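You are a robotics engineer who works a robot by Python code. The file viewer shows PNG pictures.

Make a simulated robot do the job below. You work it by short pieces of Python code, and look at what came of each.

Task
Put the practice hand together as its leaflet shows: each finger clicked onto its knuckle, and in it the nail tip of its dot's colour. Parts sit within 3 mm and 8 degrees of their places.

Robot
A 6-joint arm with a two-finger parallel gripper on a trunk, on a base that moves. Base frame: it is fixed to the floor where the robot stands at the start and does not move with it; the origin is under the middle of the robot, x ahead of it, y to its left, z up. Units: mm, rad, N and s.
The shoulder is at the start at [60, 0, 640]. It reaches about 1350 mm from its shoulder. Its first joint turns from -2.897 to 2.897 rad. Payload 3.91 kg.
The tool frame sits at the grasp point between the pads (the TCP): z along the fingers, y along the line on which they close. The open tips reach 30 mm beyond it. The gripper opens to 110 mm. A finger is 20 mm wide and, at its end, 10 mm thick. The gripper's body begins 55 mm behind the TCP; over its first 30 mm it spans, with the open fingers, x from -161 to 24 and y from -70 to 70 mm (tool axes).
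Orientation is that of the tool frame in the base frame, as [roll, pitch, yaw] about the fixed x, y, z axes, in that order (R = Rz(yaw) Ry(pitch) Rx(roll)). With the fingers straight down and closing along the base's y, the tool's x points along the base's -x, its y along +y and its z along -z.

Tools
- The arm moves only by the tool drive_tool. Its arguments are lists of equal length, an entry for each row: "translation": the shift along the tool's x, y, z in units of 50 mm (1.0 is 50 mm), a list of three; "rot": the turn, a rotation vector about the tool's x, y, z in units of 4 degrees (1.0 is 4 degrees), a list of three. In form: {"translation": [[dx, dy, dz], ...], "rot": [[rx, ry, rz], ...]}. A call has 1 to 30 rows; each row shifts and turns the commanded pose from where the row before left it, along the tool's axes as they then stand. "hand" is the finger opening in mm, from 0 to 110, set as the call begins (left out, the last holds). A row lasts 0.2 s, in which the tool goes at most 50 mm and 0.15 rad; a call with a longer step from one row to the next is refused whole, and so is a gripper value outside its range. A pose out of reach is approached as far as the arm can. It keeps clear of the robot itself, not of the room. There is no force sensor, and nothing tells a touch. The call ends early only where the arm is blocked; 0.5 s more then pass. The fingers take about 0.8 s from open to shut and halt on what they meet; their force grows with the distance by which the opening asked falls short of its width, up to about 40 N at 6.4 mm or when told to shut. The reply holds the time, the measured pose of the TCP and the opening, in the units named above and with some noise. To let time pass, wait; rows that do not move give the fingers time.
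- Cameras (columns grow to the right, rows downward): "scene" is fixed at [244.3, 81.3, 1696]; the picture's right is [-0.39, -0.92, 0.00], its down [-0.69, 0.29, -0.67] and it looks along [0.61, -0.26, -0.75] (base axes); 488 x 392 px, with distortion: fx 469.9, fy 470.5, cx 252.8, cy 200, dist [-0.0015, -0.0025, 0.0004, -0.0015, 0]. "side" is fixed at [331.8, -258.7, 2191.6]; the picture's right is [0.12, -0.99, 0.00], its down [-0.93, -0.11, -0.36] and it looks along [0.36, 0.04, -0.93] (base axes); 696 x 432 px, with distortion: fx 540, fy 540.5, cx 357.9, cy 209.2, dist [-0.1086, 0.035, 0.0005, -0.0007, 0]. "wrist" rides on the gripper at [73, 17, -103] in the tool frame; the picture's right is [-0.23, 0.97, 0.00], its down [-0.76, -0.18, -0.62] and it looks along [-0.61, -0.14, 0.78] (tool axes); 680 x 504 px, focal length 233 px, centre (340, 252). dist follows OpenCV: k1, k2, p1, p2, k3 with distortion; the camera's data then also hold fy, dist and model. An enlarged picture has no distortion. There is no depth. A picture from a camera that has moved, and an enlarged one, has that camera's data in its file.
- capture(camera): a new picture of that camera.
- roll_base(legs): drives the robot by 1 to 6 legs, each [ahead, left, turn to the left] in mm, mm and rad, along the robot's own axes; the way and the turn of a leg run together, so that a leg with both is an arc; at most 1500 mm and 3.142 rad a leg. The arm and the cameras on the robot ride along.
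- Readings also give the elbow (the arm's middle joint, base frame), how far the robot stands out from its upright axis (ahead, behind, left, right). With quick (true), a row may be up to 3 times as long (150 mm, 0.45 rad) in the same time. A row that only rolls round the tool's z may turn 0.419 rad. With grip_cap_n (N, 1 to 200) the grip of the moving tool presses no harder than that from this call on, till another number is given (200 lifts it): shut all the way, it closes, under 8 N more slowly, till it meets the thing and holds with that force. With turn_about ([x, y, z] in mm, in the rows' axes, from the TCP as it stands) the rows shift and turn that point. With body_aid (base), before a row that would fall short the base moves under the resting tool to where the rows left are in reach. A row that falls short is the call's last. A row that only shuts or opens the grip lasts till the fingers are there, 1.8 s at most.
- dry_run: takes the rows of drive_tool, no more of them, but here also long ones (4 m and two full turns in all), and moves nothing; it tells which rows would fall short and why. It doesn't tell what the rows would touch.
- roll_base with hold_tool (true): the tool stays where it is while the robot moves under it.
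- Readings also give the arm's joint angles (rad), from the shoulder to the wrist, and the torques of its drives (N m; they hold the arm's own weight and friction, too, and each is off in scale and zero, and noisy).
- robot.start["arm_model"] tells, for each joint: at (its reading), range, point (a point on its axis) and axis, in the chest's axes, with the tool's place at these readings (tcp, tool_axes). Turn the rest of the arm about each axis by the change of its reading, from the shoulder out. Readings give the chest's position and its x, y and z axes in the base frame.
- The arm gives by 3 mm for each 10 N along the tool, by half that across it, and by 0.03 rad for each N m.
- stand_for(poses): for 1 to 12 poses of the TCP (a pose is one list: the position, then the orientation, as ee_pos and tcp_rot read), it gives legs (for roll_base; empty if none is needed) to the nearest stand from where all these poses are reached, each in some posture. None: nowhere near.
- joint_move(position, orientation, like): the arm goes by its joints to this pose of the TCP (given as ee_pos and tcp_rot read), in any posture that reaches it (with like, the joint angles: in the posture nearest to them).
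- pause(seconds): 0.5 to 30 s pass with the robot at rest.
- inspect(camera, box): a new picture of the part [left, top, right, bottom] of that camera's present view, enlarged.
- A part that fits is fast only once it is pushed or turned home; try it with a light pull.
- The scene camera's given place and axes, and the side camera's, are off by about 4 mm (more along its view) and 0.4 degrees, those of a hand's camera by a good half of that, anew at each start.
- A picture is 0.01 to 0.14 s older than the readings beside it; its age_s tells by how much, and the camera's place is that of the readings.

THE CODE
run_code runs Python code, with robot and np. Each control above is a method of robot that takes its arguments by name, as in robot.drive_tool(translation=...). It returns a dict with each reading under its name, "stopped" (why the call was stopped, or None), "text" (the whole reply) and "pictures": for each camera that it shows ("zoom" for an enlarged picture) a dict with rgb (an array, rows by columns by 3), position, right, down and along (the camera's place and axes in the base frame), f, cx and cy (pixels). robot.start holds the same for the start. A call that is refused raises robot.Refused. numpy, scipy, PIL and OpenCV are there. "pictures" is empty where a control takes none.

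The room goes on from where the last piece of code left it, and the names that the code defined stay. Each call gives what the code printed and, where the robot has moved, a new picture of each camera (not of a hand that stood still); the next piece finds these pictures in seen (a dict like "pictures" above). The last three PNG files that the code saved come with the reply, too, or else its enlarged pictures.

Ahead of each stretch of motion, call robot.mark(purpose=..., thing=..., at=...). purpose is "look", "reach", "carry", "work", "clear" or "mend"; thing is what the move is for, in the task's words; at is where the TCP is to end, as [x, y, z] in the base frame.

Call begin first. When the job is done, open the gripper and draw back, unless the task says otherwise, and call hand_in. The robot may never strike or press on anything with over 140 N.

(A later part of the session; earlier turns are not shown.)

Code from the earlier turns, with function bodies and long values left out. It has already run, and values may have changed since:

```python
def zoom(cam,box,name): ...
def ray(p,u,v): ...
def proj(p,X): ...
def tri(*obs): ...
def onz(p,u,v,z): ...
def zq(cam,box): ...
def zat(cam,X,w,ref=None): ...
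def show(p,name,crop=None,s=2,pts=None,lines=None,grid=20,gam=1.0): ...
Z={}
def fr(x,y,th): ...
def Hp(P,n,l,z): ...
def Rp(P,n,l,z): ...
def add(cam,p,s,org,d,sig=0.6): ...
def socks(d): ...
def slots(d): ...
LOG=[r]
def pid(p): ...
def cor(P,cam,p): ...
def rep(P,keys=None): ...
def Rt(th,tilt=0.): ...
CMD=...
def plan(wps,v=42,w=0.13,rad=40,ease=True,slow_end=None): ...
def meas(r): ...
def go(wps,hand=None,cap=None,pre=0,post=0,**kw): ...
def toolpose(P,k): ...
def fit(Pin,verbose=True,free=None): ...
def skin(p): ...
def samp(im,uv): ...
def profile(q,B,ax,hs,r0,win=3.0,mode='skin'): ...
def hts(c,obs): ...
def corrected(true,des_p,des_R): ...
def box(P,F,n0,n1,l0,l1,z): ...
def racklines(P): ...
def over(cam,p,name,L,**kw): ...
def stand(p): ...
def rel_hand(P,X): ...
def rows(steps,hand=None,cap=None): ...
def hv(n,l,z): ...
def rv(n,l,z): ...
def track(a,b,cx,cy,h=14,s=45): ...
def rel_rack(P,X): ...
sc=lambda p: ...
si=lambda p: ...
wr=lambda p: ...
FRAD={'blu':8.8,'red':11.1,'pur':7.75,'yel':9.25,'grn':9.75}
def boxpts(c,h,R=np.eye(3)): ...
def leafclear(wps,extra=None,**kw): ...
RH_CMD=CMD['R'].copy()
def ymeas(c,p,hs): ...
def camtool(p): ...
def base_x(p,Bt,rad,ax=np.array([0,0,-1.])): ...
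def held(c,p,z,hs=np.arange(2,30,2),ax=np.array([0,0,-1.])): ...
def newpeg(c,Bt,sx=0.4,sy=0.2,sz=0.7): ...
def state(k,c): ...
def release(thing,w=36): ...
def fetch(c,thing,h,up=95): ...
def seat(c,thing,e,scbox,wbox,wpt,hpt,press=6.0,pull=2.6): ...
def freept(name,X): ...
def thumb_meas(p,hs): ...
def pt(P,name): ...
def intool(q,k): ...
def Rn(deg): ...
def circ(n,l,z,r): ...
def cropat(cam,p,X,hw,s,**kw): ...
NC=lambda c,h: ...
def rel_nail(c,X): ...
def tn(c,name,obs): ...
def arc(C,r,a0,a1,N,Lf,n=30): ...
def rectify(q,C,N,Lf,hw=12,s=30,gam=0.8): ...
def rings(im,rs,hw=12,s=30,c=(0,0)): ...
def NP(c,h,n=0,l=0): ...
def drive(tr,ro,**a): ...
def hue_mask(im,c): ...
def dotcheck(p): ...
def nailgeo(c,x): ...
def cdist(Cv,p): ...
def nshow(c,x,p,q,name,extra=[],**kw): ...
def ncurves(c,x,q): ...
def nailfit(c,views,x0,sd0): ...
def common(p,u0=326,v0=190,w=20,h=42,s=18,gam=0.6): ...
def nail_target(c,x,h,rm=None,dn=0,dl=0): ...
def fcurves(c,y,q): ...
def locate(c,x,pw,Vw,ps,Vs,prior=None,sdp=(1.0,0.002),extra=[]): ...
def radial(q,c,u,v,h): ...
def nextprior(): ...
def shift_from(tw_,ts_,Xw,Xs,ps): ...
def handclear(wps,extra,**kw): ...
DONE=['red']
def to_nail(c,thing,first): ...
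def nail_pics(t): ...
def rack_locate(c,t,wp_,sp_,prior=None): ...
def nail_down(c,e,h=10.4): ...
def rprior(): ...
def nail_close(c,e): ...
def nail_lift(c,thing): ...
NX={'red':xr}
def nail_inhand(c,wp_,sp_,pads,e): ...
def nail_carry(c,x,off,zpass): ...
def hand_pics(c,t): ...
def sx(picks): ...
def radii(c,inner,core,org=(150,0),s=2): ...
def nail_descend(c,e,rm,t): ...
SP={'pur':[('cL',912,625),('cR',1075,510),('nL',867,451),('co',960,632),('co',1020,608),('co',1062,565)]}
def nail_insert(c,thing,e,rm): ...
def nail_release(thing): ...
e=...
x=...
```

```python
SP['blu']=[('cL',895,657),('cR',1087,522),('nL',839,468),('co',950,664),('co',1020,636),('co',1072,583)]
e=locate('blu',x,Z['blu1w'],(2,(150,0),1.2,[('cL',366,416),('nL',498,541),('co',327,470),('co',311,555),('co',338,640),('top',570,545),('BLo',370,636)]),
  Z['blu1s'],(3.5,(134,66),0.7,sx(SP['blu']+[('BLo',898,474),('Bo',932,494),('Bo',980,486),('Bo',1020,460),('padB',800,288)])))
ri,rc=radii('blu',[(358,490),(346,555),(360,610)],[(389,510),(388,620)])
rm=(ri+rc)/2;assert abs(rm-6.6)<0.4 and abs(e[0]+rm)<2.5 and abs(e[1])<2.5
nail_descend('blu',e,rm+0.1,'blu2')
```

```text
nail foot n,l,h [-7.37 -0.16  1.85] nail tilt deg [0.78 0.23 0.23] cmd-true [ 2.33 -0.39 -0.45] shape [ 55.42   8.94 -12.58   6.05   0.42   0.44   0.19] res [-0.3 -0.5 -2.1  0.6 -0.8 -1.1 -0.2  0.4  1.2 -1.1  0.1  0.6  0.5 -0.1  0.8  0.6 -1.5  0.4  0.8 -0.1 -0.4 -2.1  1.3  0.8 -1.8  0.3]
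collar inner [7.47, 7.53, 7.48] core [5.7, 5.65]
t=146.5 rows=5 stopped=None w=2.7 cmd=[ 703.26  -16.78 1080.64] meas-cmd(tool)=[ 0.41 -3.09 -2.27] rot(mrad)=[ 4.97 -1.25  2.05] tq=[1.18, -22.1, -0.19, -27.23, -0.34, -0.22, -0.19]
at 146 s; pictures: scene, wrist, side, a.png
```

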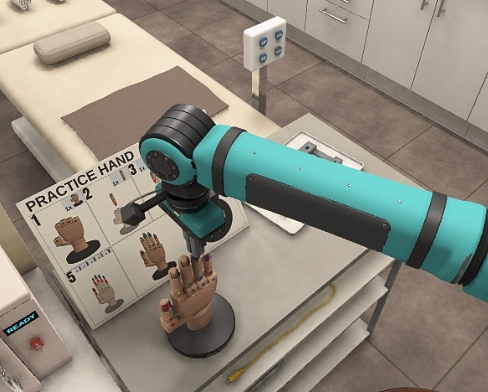

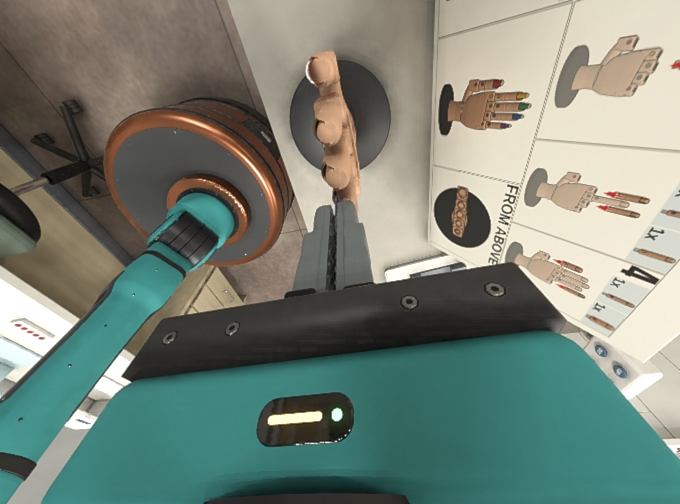

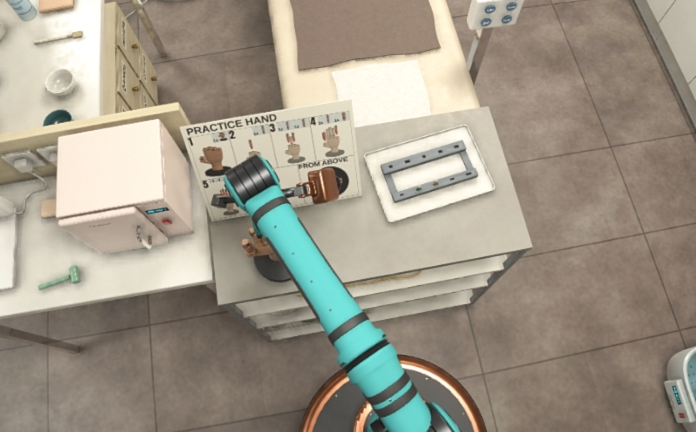

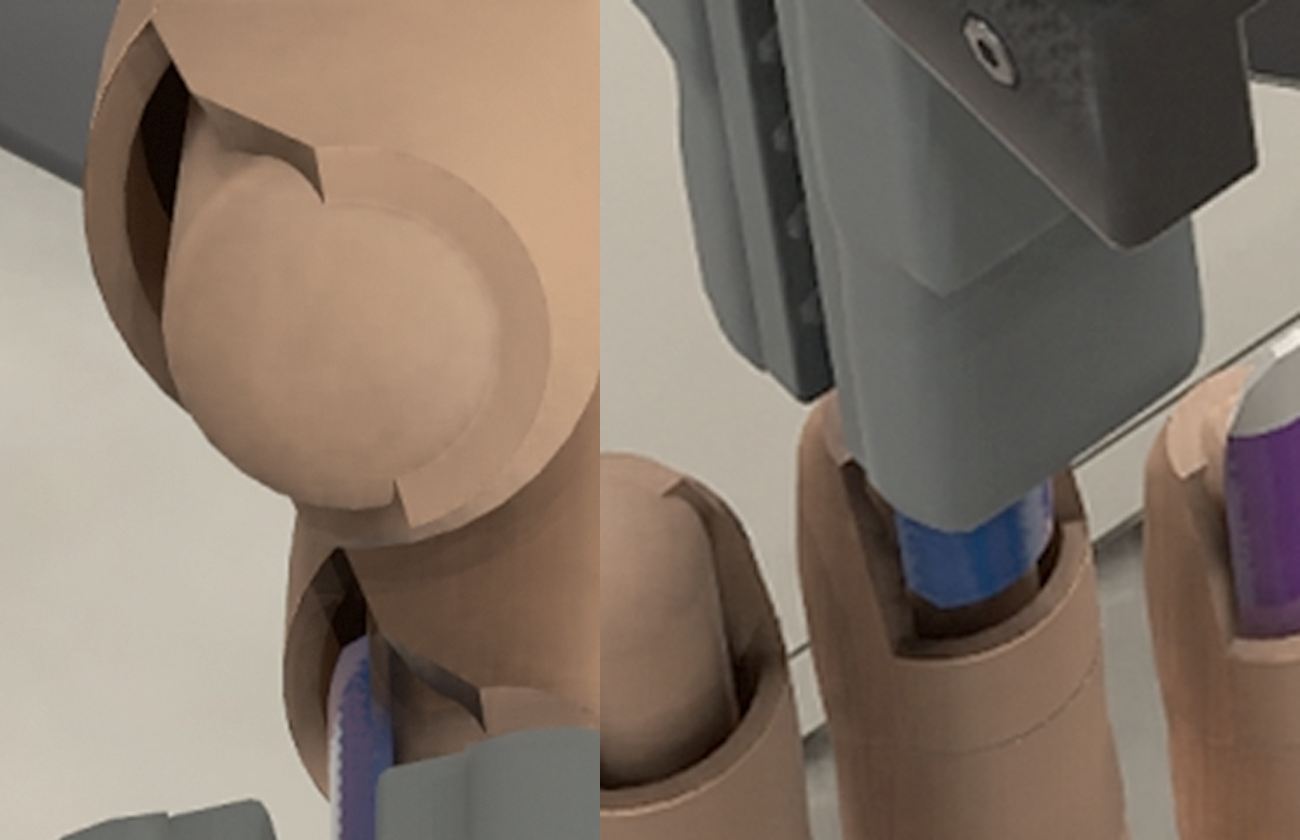

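```python
wristpicks=[('cL',339,546),('nL',479,686),('co',298,605),('co',283,695),('co',315,785),('BLo',367,634)]
scenepicks=[('BLo',907,587),('Bo',941,608),('Bo',990,599),('Bo',1030,572),('padB',808,403)]
e=locate('blu',x,Z['blu2w'],(2,(150,0),1.2,wristpicks),Z['blu2s'],(3.5,(134,66),0.7,sx(SP['blu']+scenepicks)),prior=nextprior(),sdp=(0.7,0.003))
print(e, rm, CMD['p'])
```

```text
nail foot n,l,h [ -6.45  -0.12 -10.9 ] nail tilt deg [0.68 0.33 0.19] cmd-true [ 2.11 -0.25 -1.25] shape [ 55.17   8.95 -12.54   6.07   0.44   0.47   0.2 ] res [-0.3 -0.7 -2.2  0.3 -0.5 -0.8 -0.4  2.5 -0.2  0.2  0.5  0.5 -0.1  0.6  0.6 -1.6  0.2  0.6 -0.3 -0.  -2.1  1.1  0.1 -0.7  1.7]
[ -6.45  -0.12 -10.9 ] 6.5841666666666665 [ 703.26  -16.78 1080.64]
at 146 s; pictures: none, as the robot has not moved
```

```python
ok=nail_insert('blu','blue nail tip',e,rm-0.2);print(ok)
```

```text
t=147.4 rows=3 stopped=None w=2.7 cmd=[ 703.29  -16.69 1076.14] meas-cmd(tool)=[ 2.19 -1.76 -2.26] rot(mrad)=[ 4.97 -1.25  2.05] tq=[0.89, -21.69, 0.46, -26.73, -0.47, -0.47, -0.11]
t=148.3 rows=4 stopped=None w=2.7 cmd=[ 703.29  -16.69 1067.54] meas-cmd(tool)=[ 1.16 -2.44 -3.36] rot(mrad)=[ 2.97 -2.25  2.05] tq=[0.53, -18.31, 0.2, -24.08, -0.44, -0.29, -0.14]
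foot by reading -21.89123580648993 load N 5.545454545454553
True
at 148 s; pictures: scene, wrist, side, a.png
```

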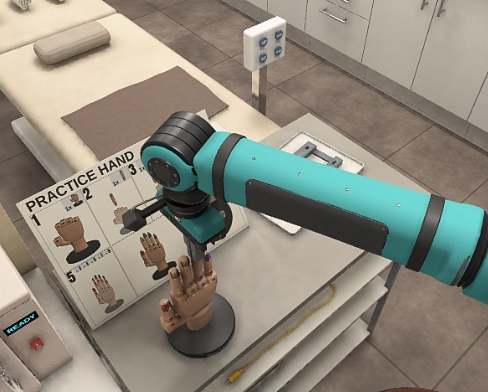

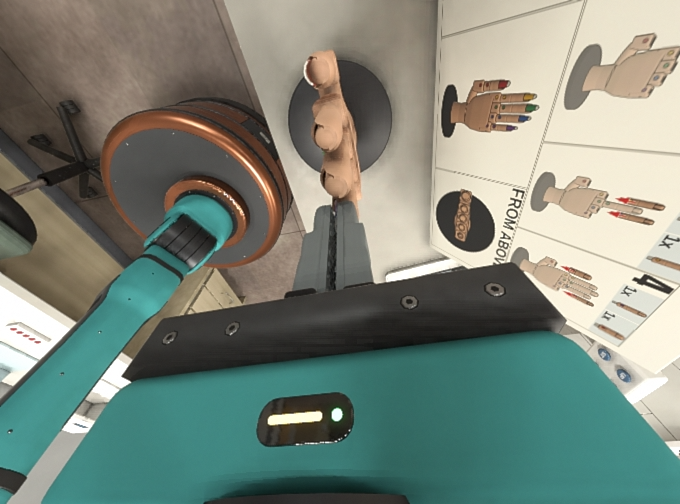

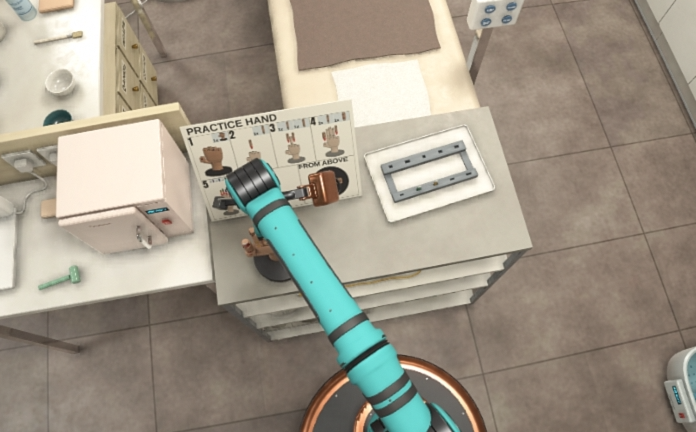

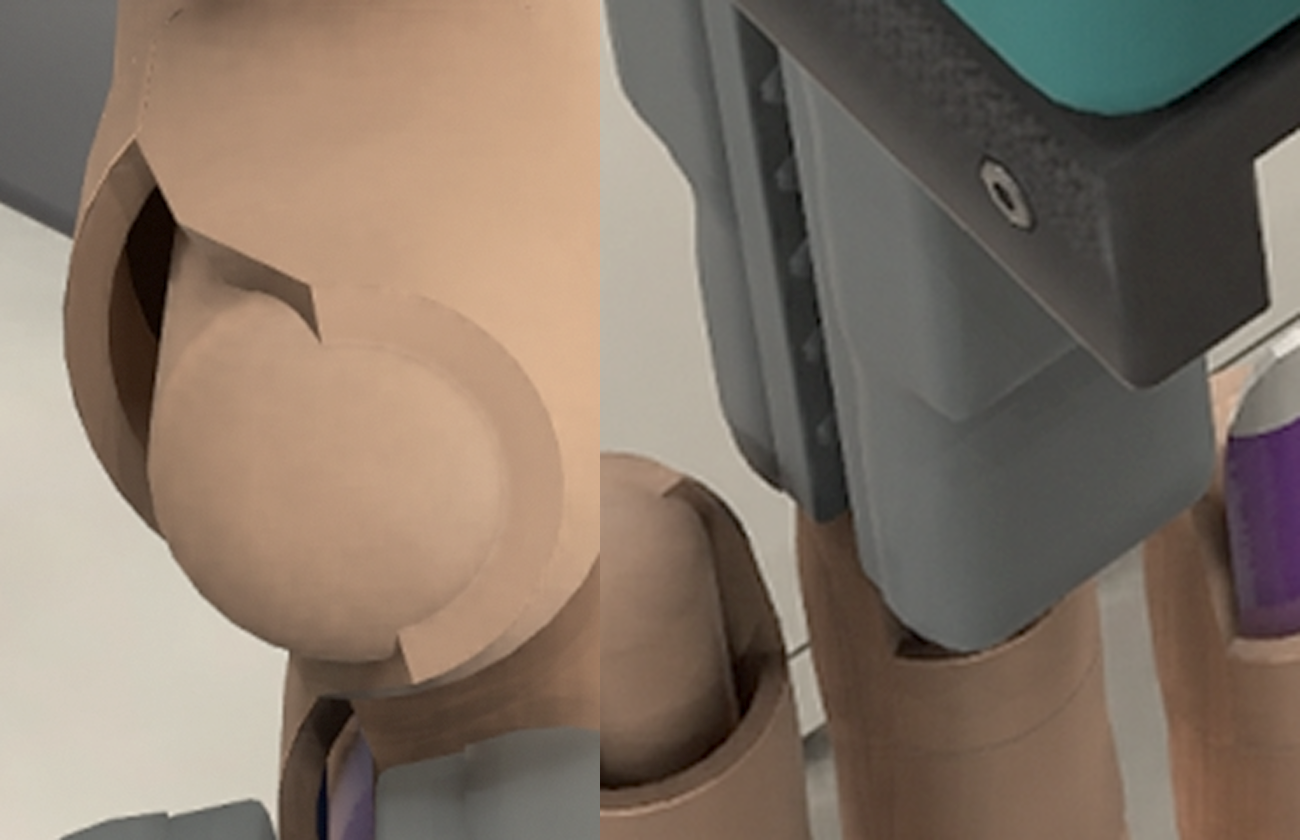

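```python
nail_release('blue nail tip');DONE.append('blu')
c0=CMD['p'].copy();print(c0)
to_nail('grn','green nail tip',[(c0+hv(0,-2,62),RH_CMD)])
```

```text
t=149.0 rows=2 stopped=None w=13.3 cmd=[ 703.29  -16.69 1068.34] meas-cmd(tool)=[ 1.15 -1.49 -3.26] rot(mrad)=[ 4.97 -2.25  2.05] tq=[0.0, -19.74, -0.24, -24.86, 0.01, -0.26, -0.18]
[ 703.29  -16.69 1068.34]
(np.float64(99.6), 15) [3.5, 4.8, 25.3, 37.8, 54.1, 86.4, 116.1, 130.6, 148.7, 176.2]
t=153.2 rows=15 stopped=None w=13.4 cmd=[ 933.25 -351.72  881.04] meas-cmd(tool)=[ 0.83 -2.86 -0.77] rot(mrad)=[1.67 6.39 3.55] tq=[-0.31, -34.15, -0.1, -27.78, -0.01, -0.02, -0.14]
at 153 s; pictures: scene, wrist, side, a.png
```

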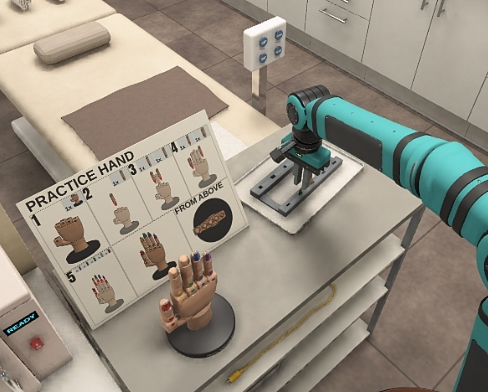

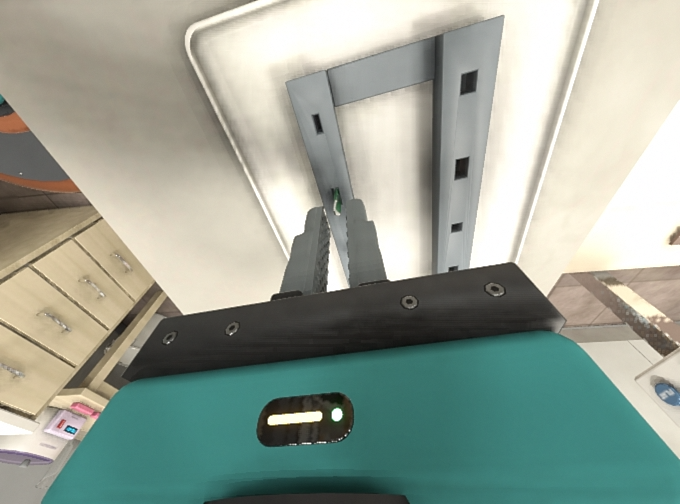

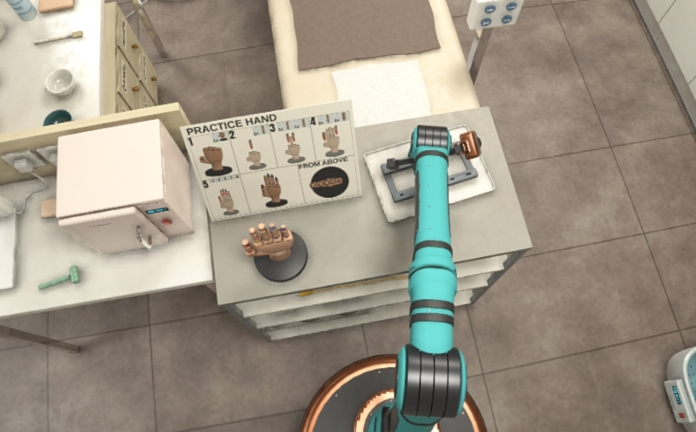

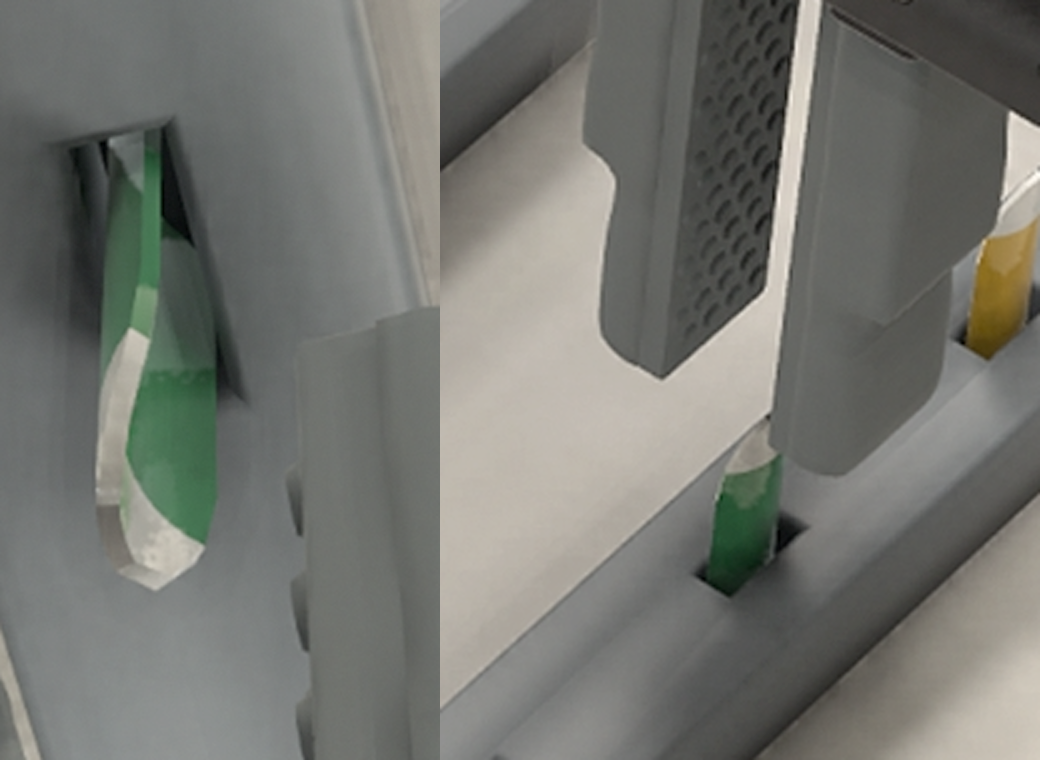

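```python
r=robot.inspect(camera='scene',box=[150,240,230,320])
from PIL import Image
Image.fromarray(r['pictures']['zoom']['rgb']).save('b.png')
```

```text
at 153 s; pictures: b.png
```

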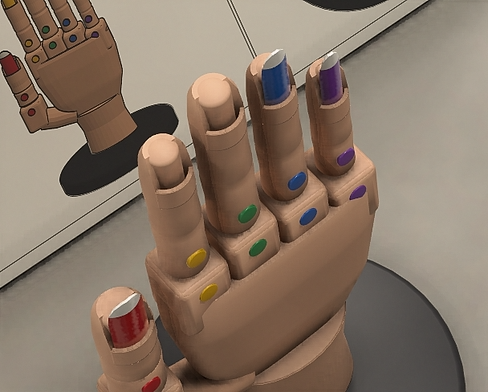

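```python
c='grn'
e=rack_locate(c,c+'h',{'Lin':(150,337),'Rin':(205,545),'BL':(175,116),'BR':(249,404)},{'padB':(662,379),'padBf':(764,291),'padF':(773,449),'BL':(694,575),'FL':(731,597),'FR':(808,526)})
assert np.abs(e[:2]).max()<3.5
nail_down(c,e-[0.2,-0.4,0],h=10.9)
```

```text
pad tips rel nail n,l,h [ 0.62 -0.02 30.52] rack shift [-1.5 -0.3] nail in slot [-0.08  0.04] rot [-1.08  0.22  1.95] cmd-true [ 2.28 -0.11 -0.32] max res 2.1
t=154.2 rows=3 stopped=None w=13.4 cmd=[ 933.03 -352.24  861.41] meas-cmd(tool)=[ 0.4  -2.61 -0.8 ] rot(mrad)=[1.67 6.39 3.55] tq=[-0.08, -34.68, -0.18, -26.99, 0.0, 0.03, -0.26]
at 154 s; pictures: scene, wrist, side, a.png
```

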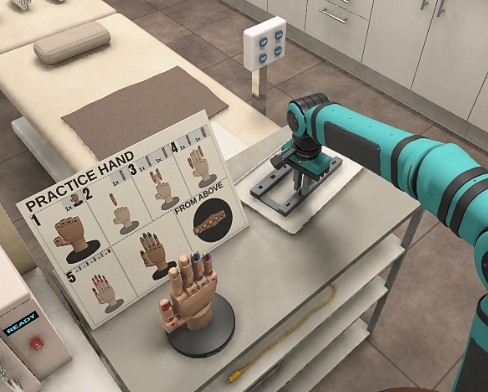

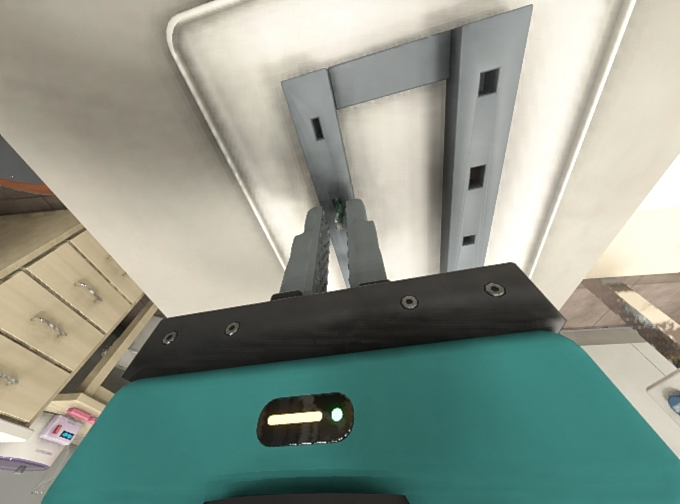

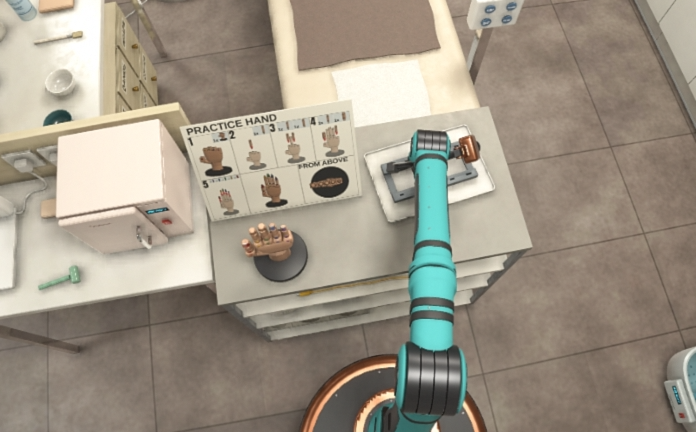

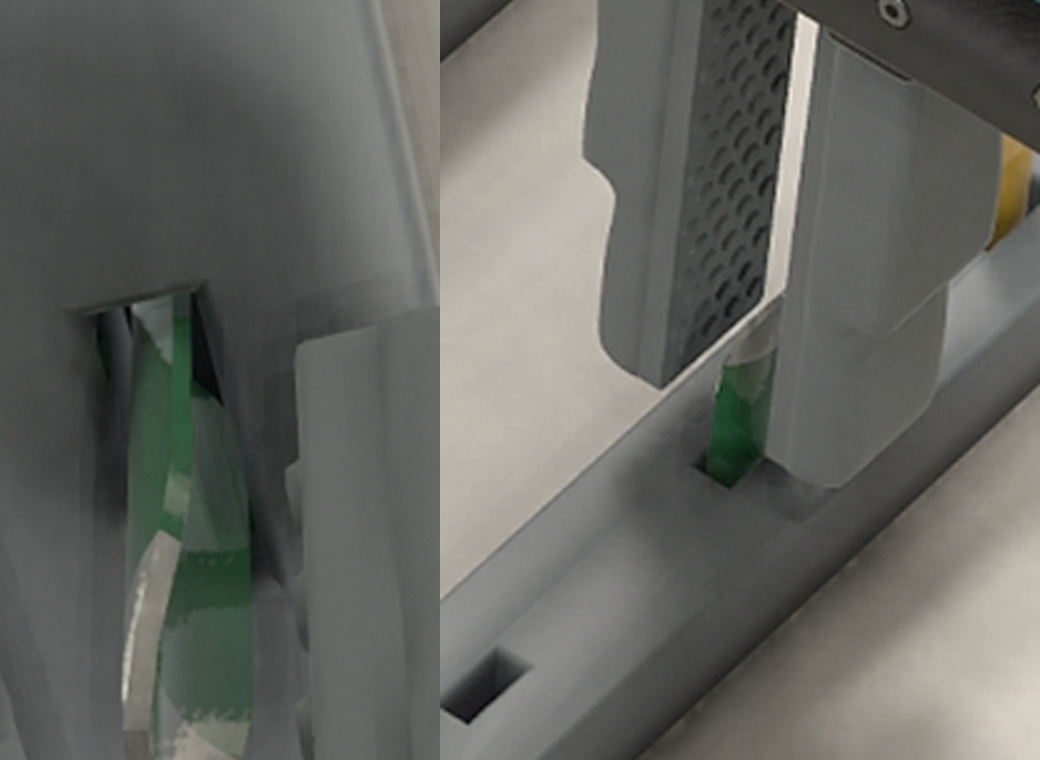

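```python
e=rack_locate(c,c+'o',{'Lin':(180,541),'BL':(204,282)},{'padB':(661,388),'padBf':(762,300),'padF':(768,459),'BL':(693,464),'FL':(729,489)},prior=rprior())
nail_close(c,e); nail_lift(c,'green nail tip')
```

```text
pad tips rel nail n,l,h [-0.88 -0.65 11.13] rack shift [-1.22 -0.22] nail in slot [0.01 0.01] rot [-1.06  0.21  1.67] cmd-true [ 2.83  0.37 -0.56] max res 1.7
t=155.5 rows=5 stopped=None w=2.7 cmd=[ 933.67 -351.94  861.41] meas-cmd(tool)=[ 2.47 -3.    0.1 ] rot(mrad)=[2.67 7.39 4.54] tq=[0.05, -33.79, -0.04, -26.1, 0.03, 0.19, -0.14]
t=156.8 rows=4 stopped=None w=2.7 cmd=[ 933.85 -351.86  886.41] meas-cmd(tool)=[ 1.42 -1.92 -0.6 ] rot(mrad)=[3.86 2.4  1.53] tq=[0.34, -33.91, -0.47, -27.94, -0.03, 0.15, -0.29]
at 157 s; pictures: scene, wrist, side, a.png
```

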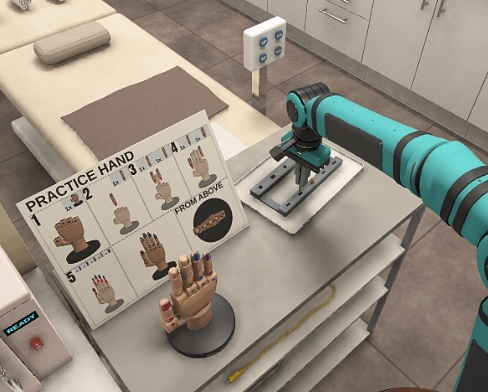

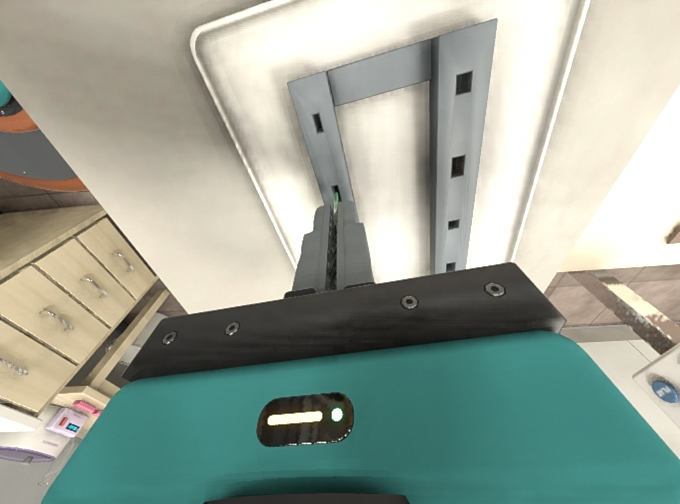

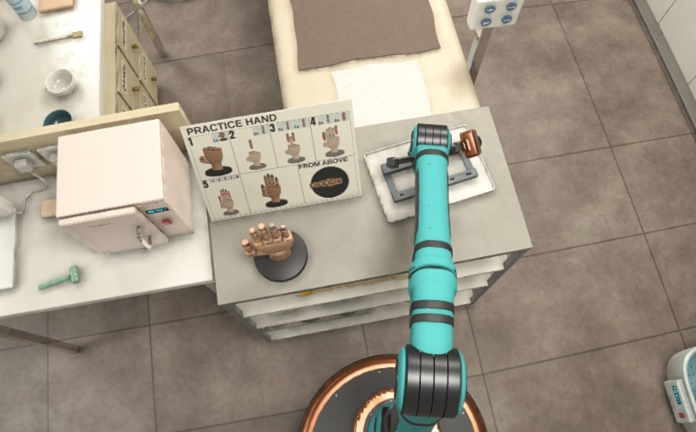

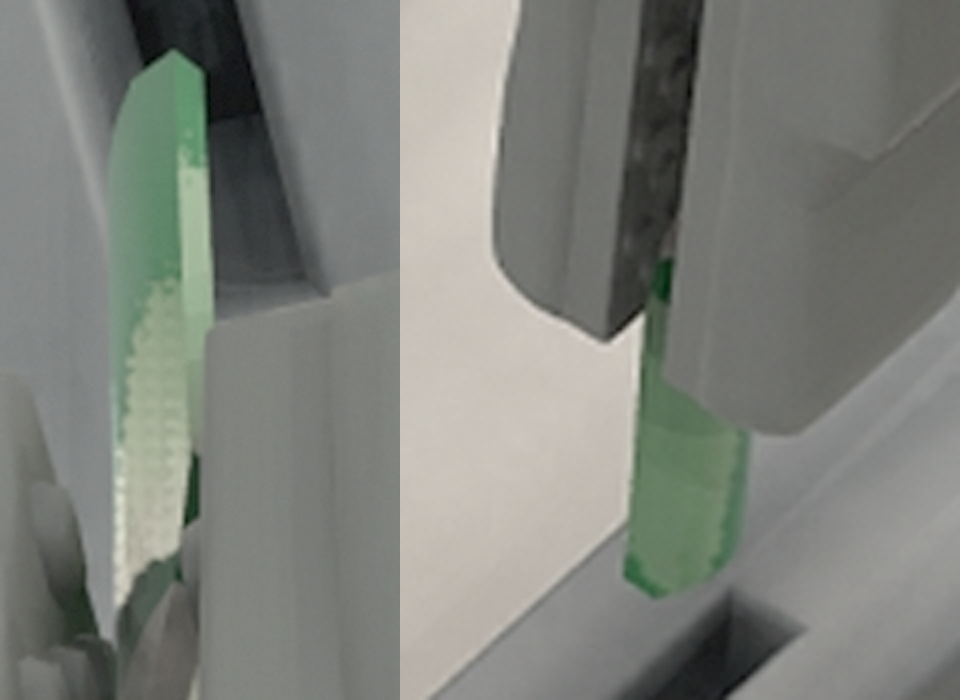

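```python
print({k:np.round(v,3) for k,v in NX.items()})
x=nail_inhand(c,[('BLo',174,48),('BLi',206,70),('Li',210,200),('Li',214,300),('Lo',179,160),('Lo',183,280),('Bo',134,83),('sil',111,160),('sil',112,400)],[('BLo',624,573),('Bo',657,600),('Bo',700,590),('Bo',730,563),('sil',745,490),('Li',630,480)],[(607,343),(666,385)],e)
print(x)
```

```text
{'red': array([-0.59, -3.2 , 58.35,  0.07, -0.02, -0.  ,  7.92,  0.94, 31.  ,  2.38]), 'pur': array([ 0.42, -1.4 , 54.72,  0.02, -0.  , -0.  ,  4.73,  0.93, 31.  ,  2.48]), 'blu': array([ 0.24, -1.55, 53.49,  0.01, -0.  , -0.  ,  5.75,  0.94, 31.  ,  2.81])}
apex [ 1.2  -1.96 55.25] [0.15 0.07 0.25] rot deg [ 1.37  0.11 -0.02] [0.31 0.78 0.56] Ri,phi,Lb,cut 6.75 53.4 [31.    3.27] res [ 0.6 -0.2 -0.6 -0.1 -0.2 -0.3  0.1 -0.  -0.5 -0.   0.5 -0.6  0.9 -2.5  0.5  0.4 -0.4 -0. ]
[ 1.2  -1.96 55.25  0.02  0.   -0.    6.75  0.93 31.    3.27]
at 157 s; pictures: none, as the robot has not moved
```

```python
nail_carry(c,x,np.array([2.3,-0.6,-1.2]),1130)
```

```text
(np.float64(113.4), 16) [142.3, 107.1, 72.8, 44.9, 20.4, 19.7, 12.3, 3.7]
t=161.0 rows=16 stopped=None w=2.7 cmd=[ 693.63    3.09 1106.3 ] meas-cmd(tool)=[ 0.58 -1.91 -1.35] rot(mrad)=[ 7.78  2.82 -2.88] tq=[0.18, -23.46, -0.01, -27.39, -0.09, 0.1, -0.19]
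at 161 s; pictures: scene, wrist, side, a.png
```

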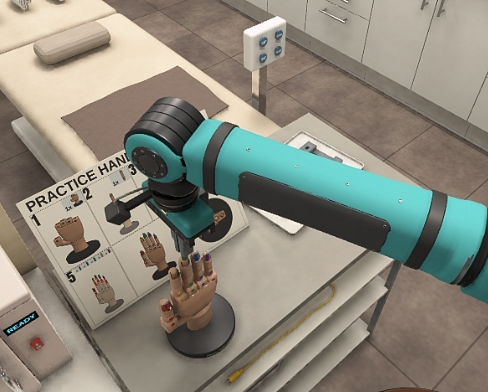

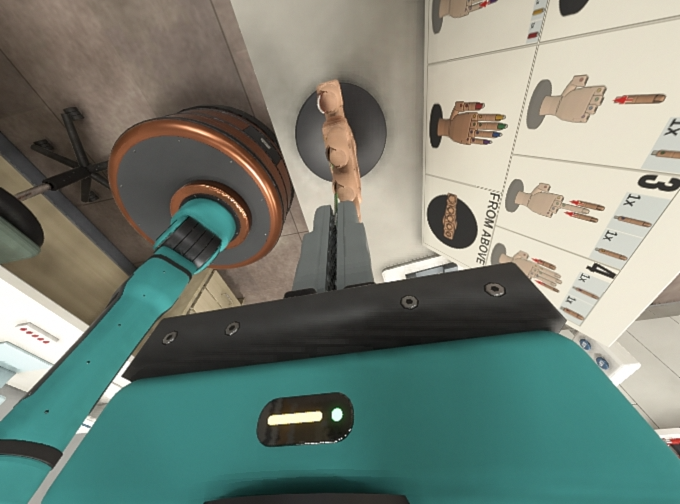

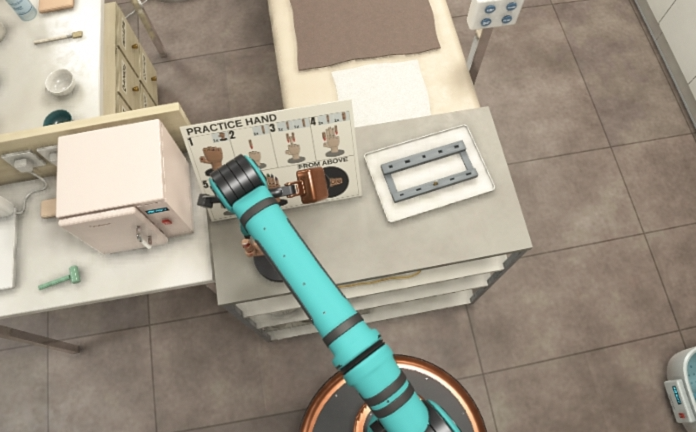

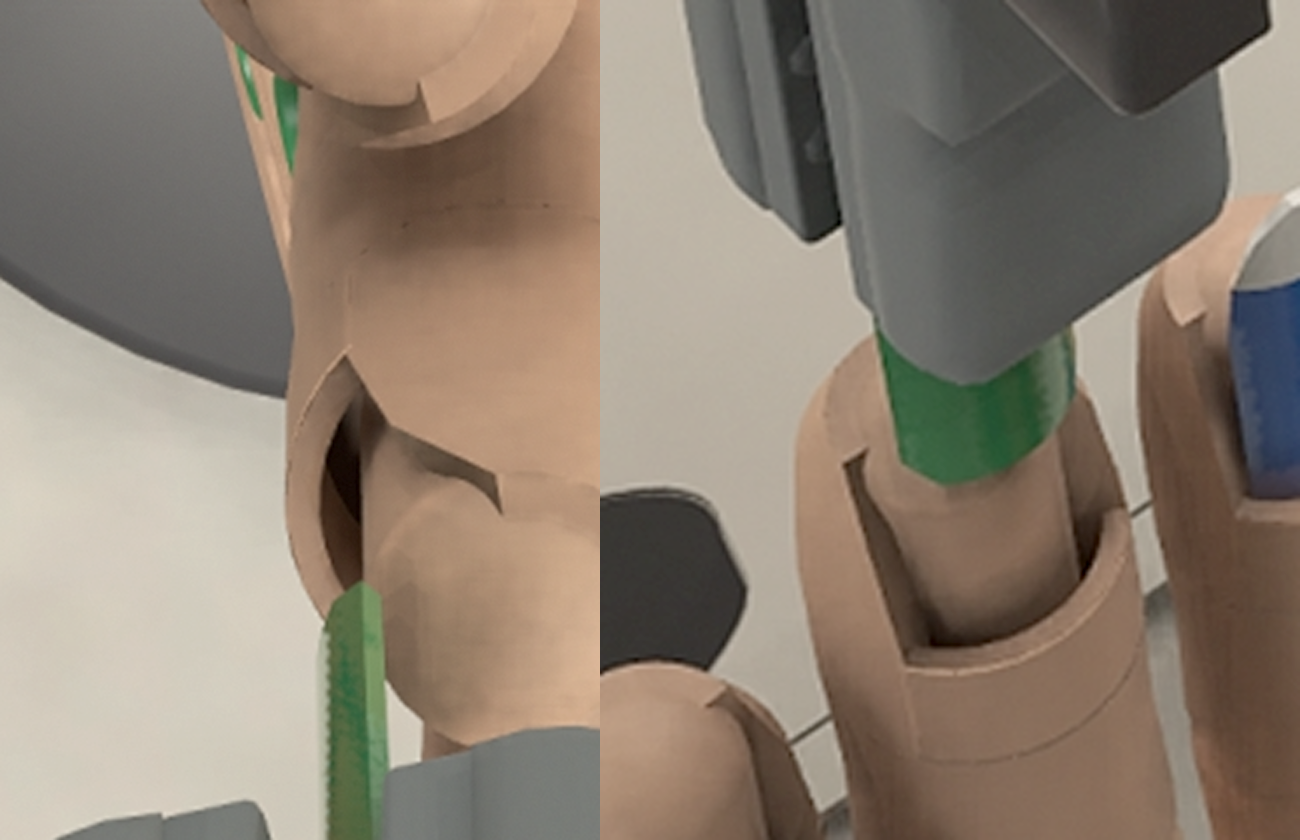

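```python
SP[c]=[('cL',908,668),('cR',1126,510),('nL',843,463),('co',980,672),('co',1060,637),('co',1112,568)]
e=locate(c,x,Z[c+'1w'],(2,(150,0),1.2,[('cL',347,353),('nL',497,475),('co',298,425),('co',287,510),('co',310,595),('top',560,477),('BLo',362,582)]),Z[c+'1s'],(3.5,(134,66),0.7,sx(SP[c]+[('BLo',903,463),('Bo',945,484),('Bo',1000,472),('Bo',1050,435),('padB',810,243)])))
ri,rc=radii(c,[(331,442),(321,500),(333,565)],[(360,450),(361,540)]);rm=(ri+rc)/2;print(ri,rc,rm,FRAD[c])
```

```text
nail foot n,l,h [-8.13  0.02  2.82] nail tilt deg [0.16 0.37 0.07] cmd-true [ 2.43 -0.65 -1.01] shape [ 55.43   9.92 -13.17   6.66   0.21   0.12   0.32] res [-0.8 -0.5 -2.1  0.9 -1.2 -0.6 -0.7  0.7  0.5 -1.4 -0.7 -0.2  1.1  0.3  0.5  0.3 -1.6 -0.5  2.2 -2.6 -1.4 -1.7  1.7  0.   0.9  1.8]
collar inner [8.45, 8.48, 8.5] core [6.73, 6.77]
8.476666666666667 6.75 7.613333333333333 9.75
at 161 s; pictures: none, as the robot has not moved
```

```python
nail_descend(c,e,rm+0.1,c+'2')
```

```text
t=162.3 rows=5 stopped=None w=2.7 cmd=[ 694.03    3.21 1091.78] meas-cmd(tool)=[ 1.77 -2.32 -2.29] rot(mrad)=[ 9.78  2.82 -2.88] tq=[0.41, -21.89, -0.02, -27.29, -0.12, 0.02, -0.13]
at 162 s; pictures: scene, wrist, side, a.png
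```

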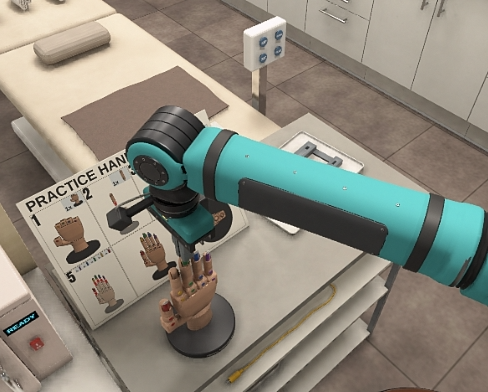

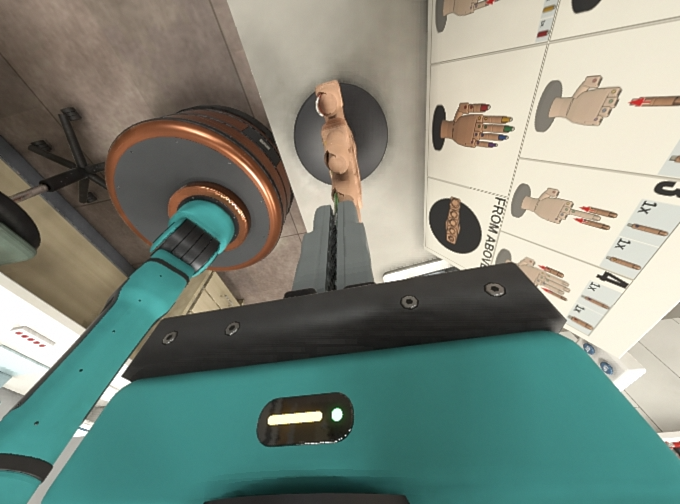

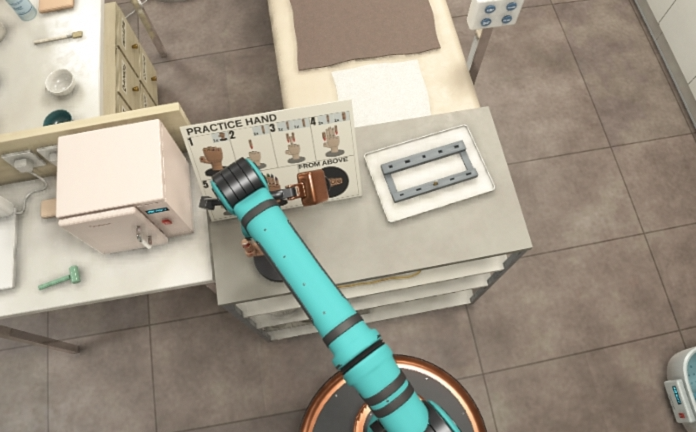

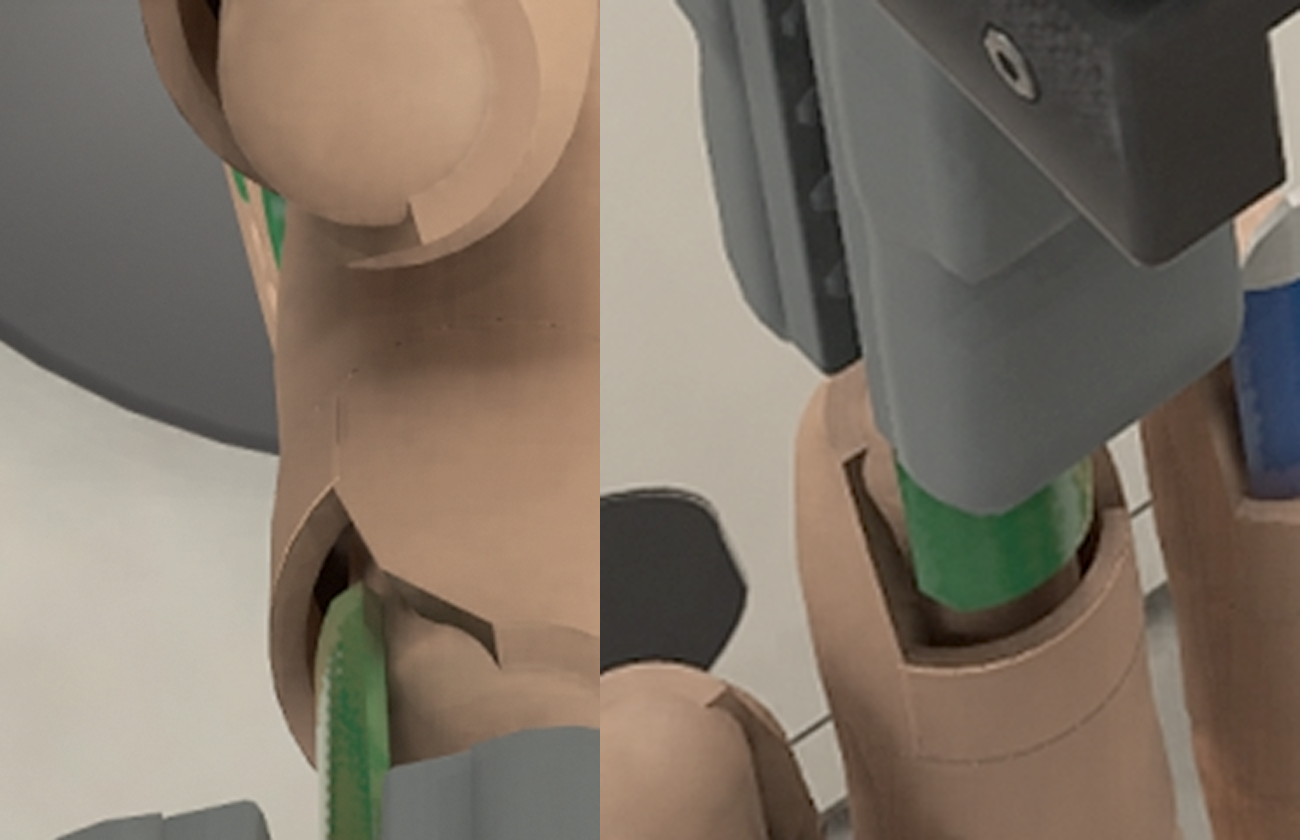

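```python
e=locate(c,x,Z[c+'2w'],(2,(150,0),1.2,[('cL',335,485),('nL',493,625),('co',285,560),('co',270,650),('co',290,735),('top',560,627),('BLo',362,583)]),Z[c+'2s'],(3.5,(134,66),0.7,sx(SP[c]+[('BLo',922,591),('Bo',962,612),('Bo',1020,598),('Bo',1065,562),('padB',830,375)])),prior=nextprior(),sdp=(0.7,0.003))
assert abs(-e[0]-(rm-0.2))<0.7 and abs(e[1])<0.9
ok=nail_insert(c,'green nail tip',e,rm-0.2);print(ok)
```

```text
nail foot n,l,h [ -7.48   0.13 -11.02] nail tilt deg [ 0.14  0.46 -0.03] cmd-true [ 2.23 -0.78 -1.69] shape [ 55.53   9.93 -13.16   6.66   0.22   0.13   0.33] res [-1.2 -0.3 -2.   1.  -0.1 -0.7 -1.9  0.7  0.5 -1.8 -0.9 -0.2  1.   0.2  0.4  0.3 -1.6 -0.5  2.2 -3.5 -0.9 -1.3  1.9  0.2  0.4  3. ]
t=163.1 rows=3 stopped=None w=2.7 cmd=[ 694.1     3.15 1087.28] meas-cmd(tool)=[ 1.15 -2.17 -2.98] rot(mrad)=[ 4.77  0.8  -1.93] tq=[0.4, -18.85, 0.04, -25.32, -0.2, -0.05, -0.12]
t=164.1 rows=4 stopped=None w=3.0 cmd=[ 694.1     3.15 1078.79] meas-cmd(tool)=[ 2.77 -2.57 -2.57] rot(mrad)=[ 4.77  0.8  -1.93] tq=[1.34, -22.94, 0.28, -26.95, -0.32, 0.2, -0.23]
foot by reading -23.16628774043511 load N 0.7090909090909101
True
at 164 s; pictures: scene, wrist, side, a.png
```

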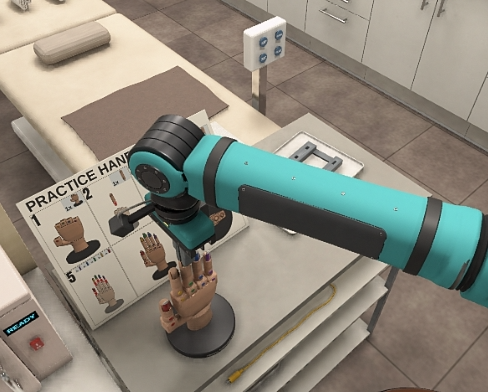

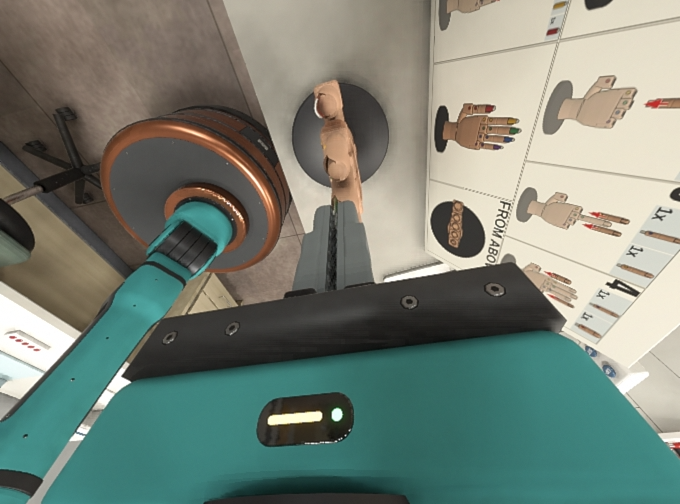

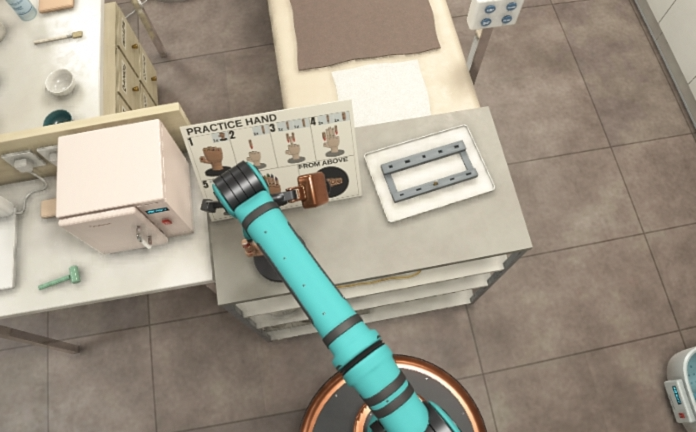

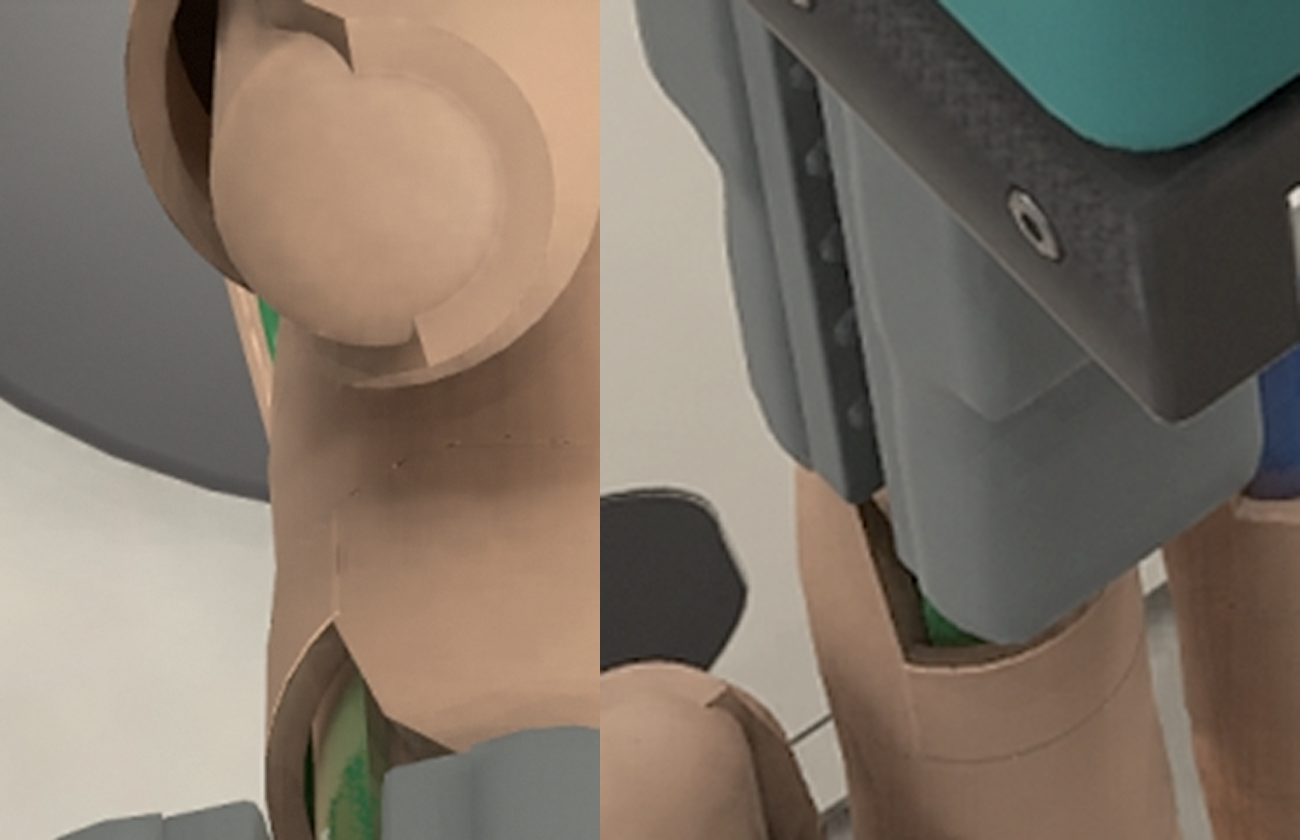

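```python
e3=locate(c,x,Z[c+'3w'],(2,(150,0),1.2,[('cL',335,617),('co',283,690),('co',267,780)]),Z[c+'3s'],(3.5,(134,66),0.7,sx([('cL',908,668),('co',980,672),('co',1060,637),('padB',853,503)])),prior=nextprior(),sdp=(0.7,0.003))
```

```text
nail foot n,l,h [ -7.44   0.21 -23.51] nail tilt deg [ 0.16  0.5  -0.05] cmd-true [ 2.28 -0.87 -2.18] shape [ 55.39   9.94 -13.21   6.66   0.22   0.11   0.32] res [-1.2 -0.6 -0.5 -0.3 -0.6  0.1 -1.4 -0.2 -0.3  0.9]
at 164 s; pictures: none, as the robot has not moved
```

```python
nail_release('green nail tip');DONE.append('grn')
c0=CMD['p'].copy();c='yel'
to_nail(c,'yellow nail tip',[(c0+hv(0,-2,62),RH_CMD)])
r=robot.inspect(camera='scene',box=[150,240,230,320]);Image.fromarray(r['pictures']['zoom']['rgb']).save('b.png')
```

```text
t=164.9 rows=2 stopped=None w=14.2 cmd=[ 694.1     3.15 1079.59] meas-cmd(tool)=[ 2.26 -2.35 -1.77] rot(mrad)=[ 4.77  0.8  -1.93] tq=[-0.14, -22.67, 0.02, -28.14, -0.04, 0.21, -0.15]
(np.float64(110.3), 17) [4.1, 5.6, 26.2, 38.5, 48.5, 67.2, 101.5, 128.0, 145.0, 164.7]
t=169.5 rows=17 stopped=None w=14.2 cmd=[ 954.67 -396.9   881.04] meas-cmd(tool)=[ 1.72 -2.91 -0.28] rot(mrad)=[5.86 0.4  1.53] tq=[-0.16, -35.83, 0.2, -28.03, -0.01, 0.13, -0.11]
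at 169 s; pictures: scene, wrist, side, a.png, b.png
```

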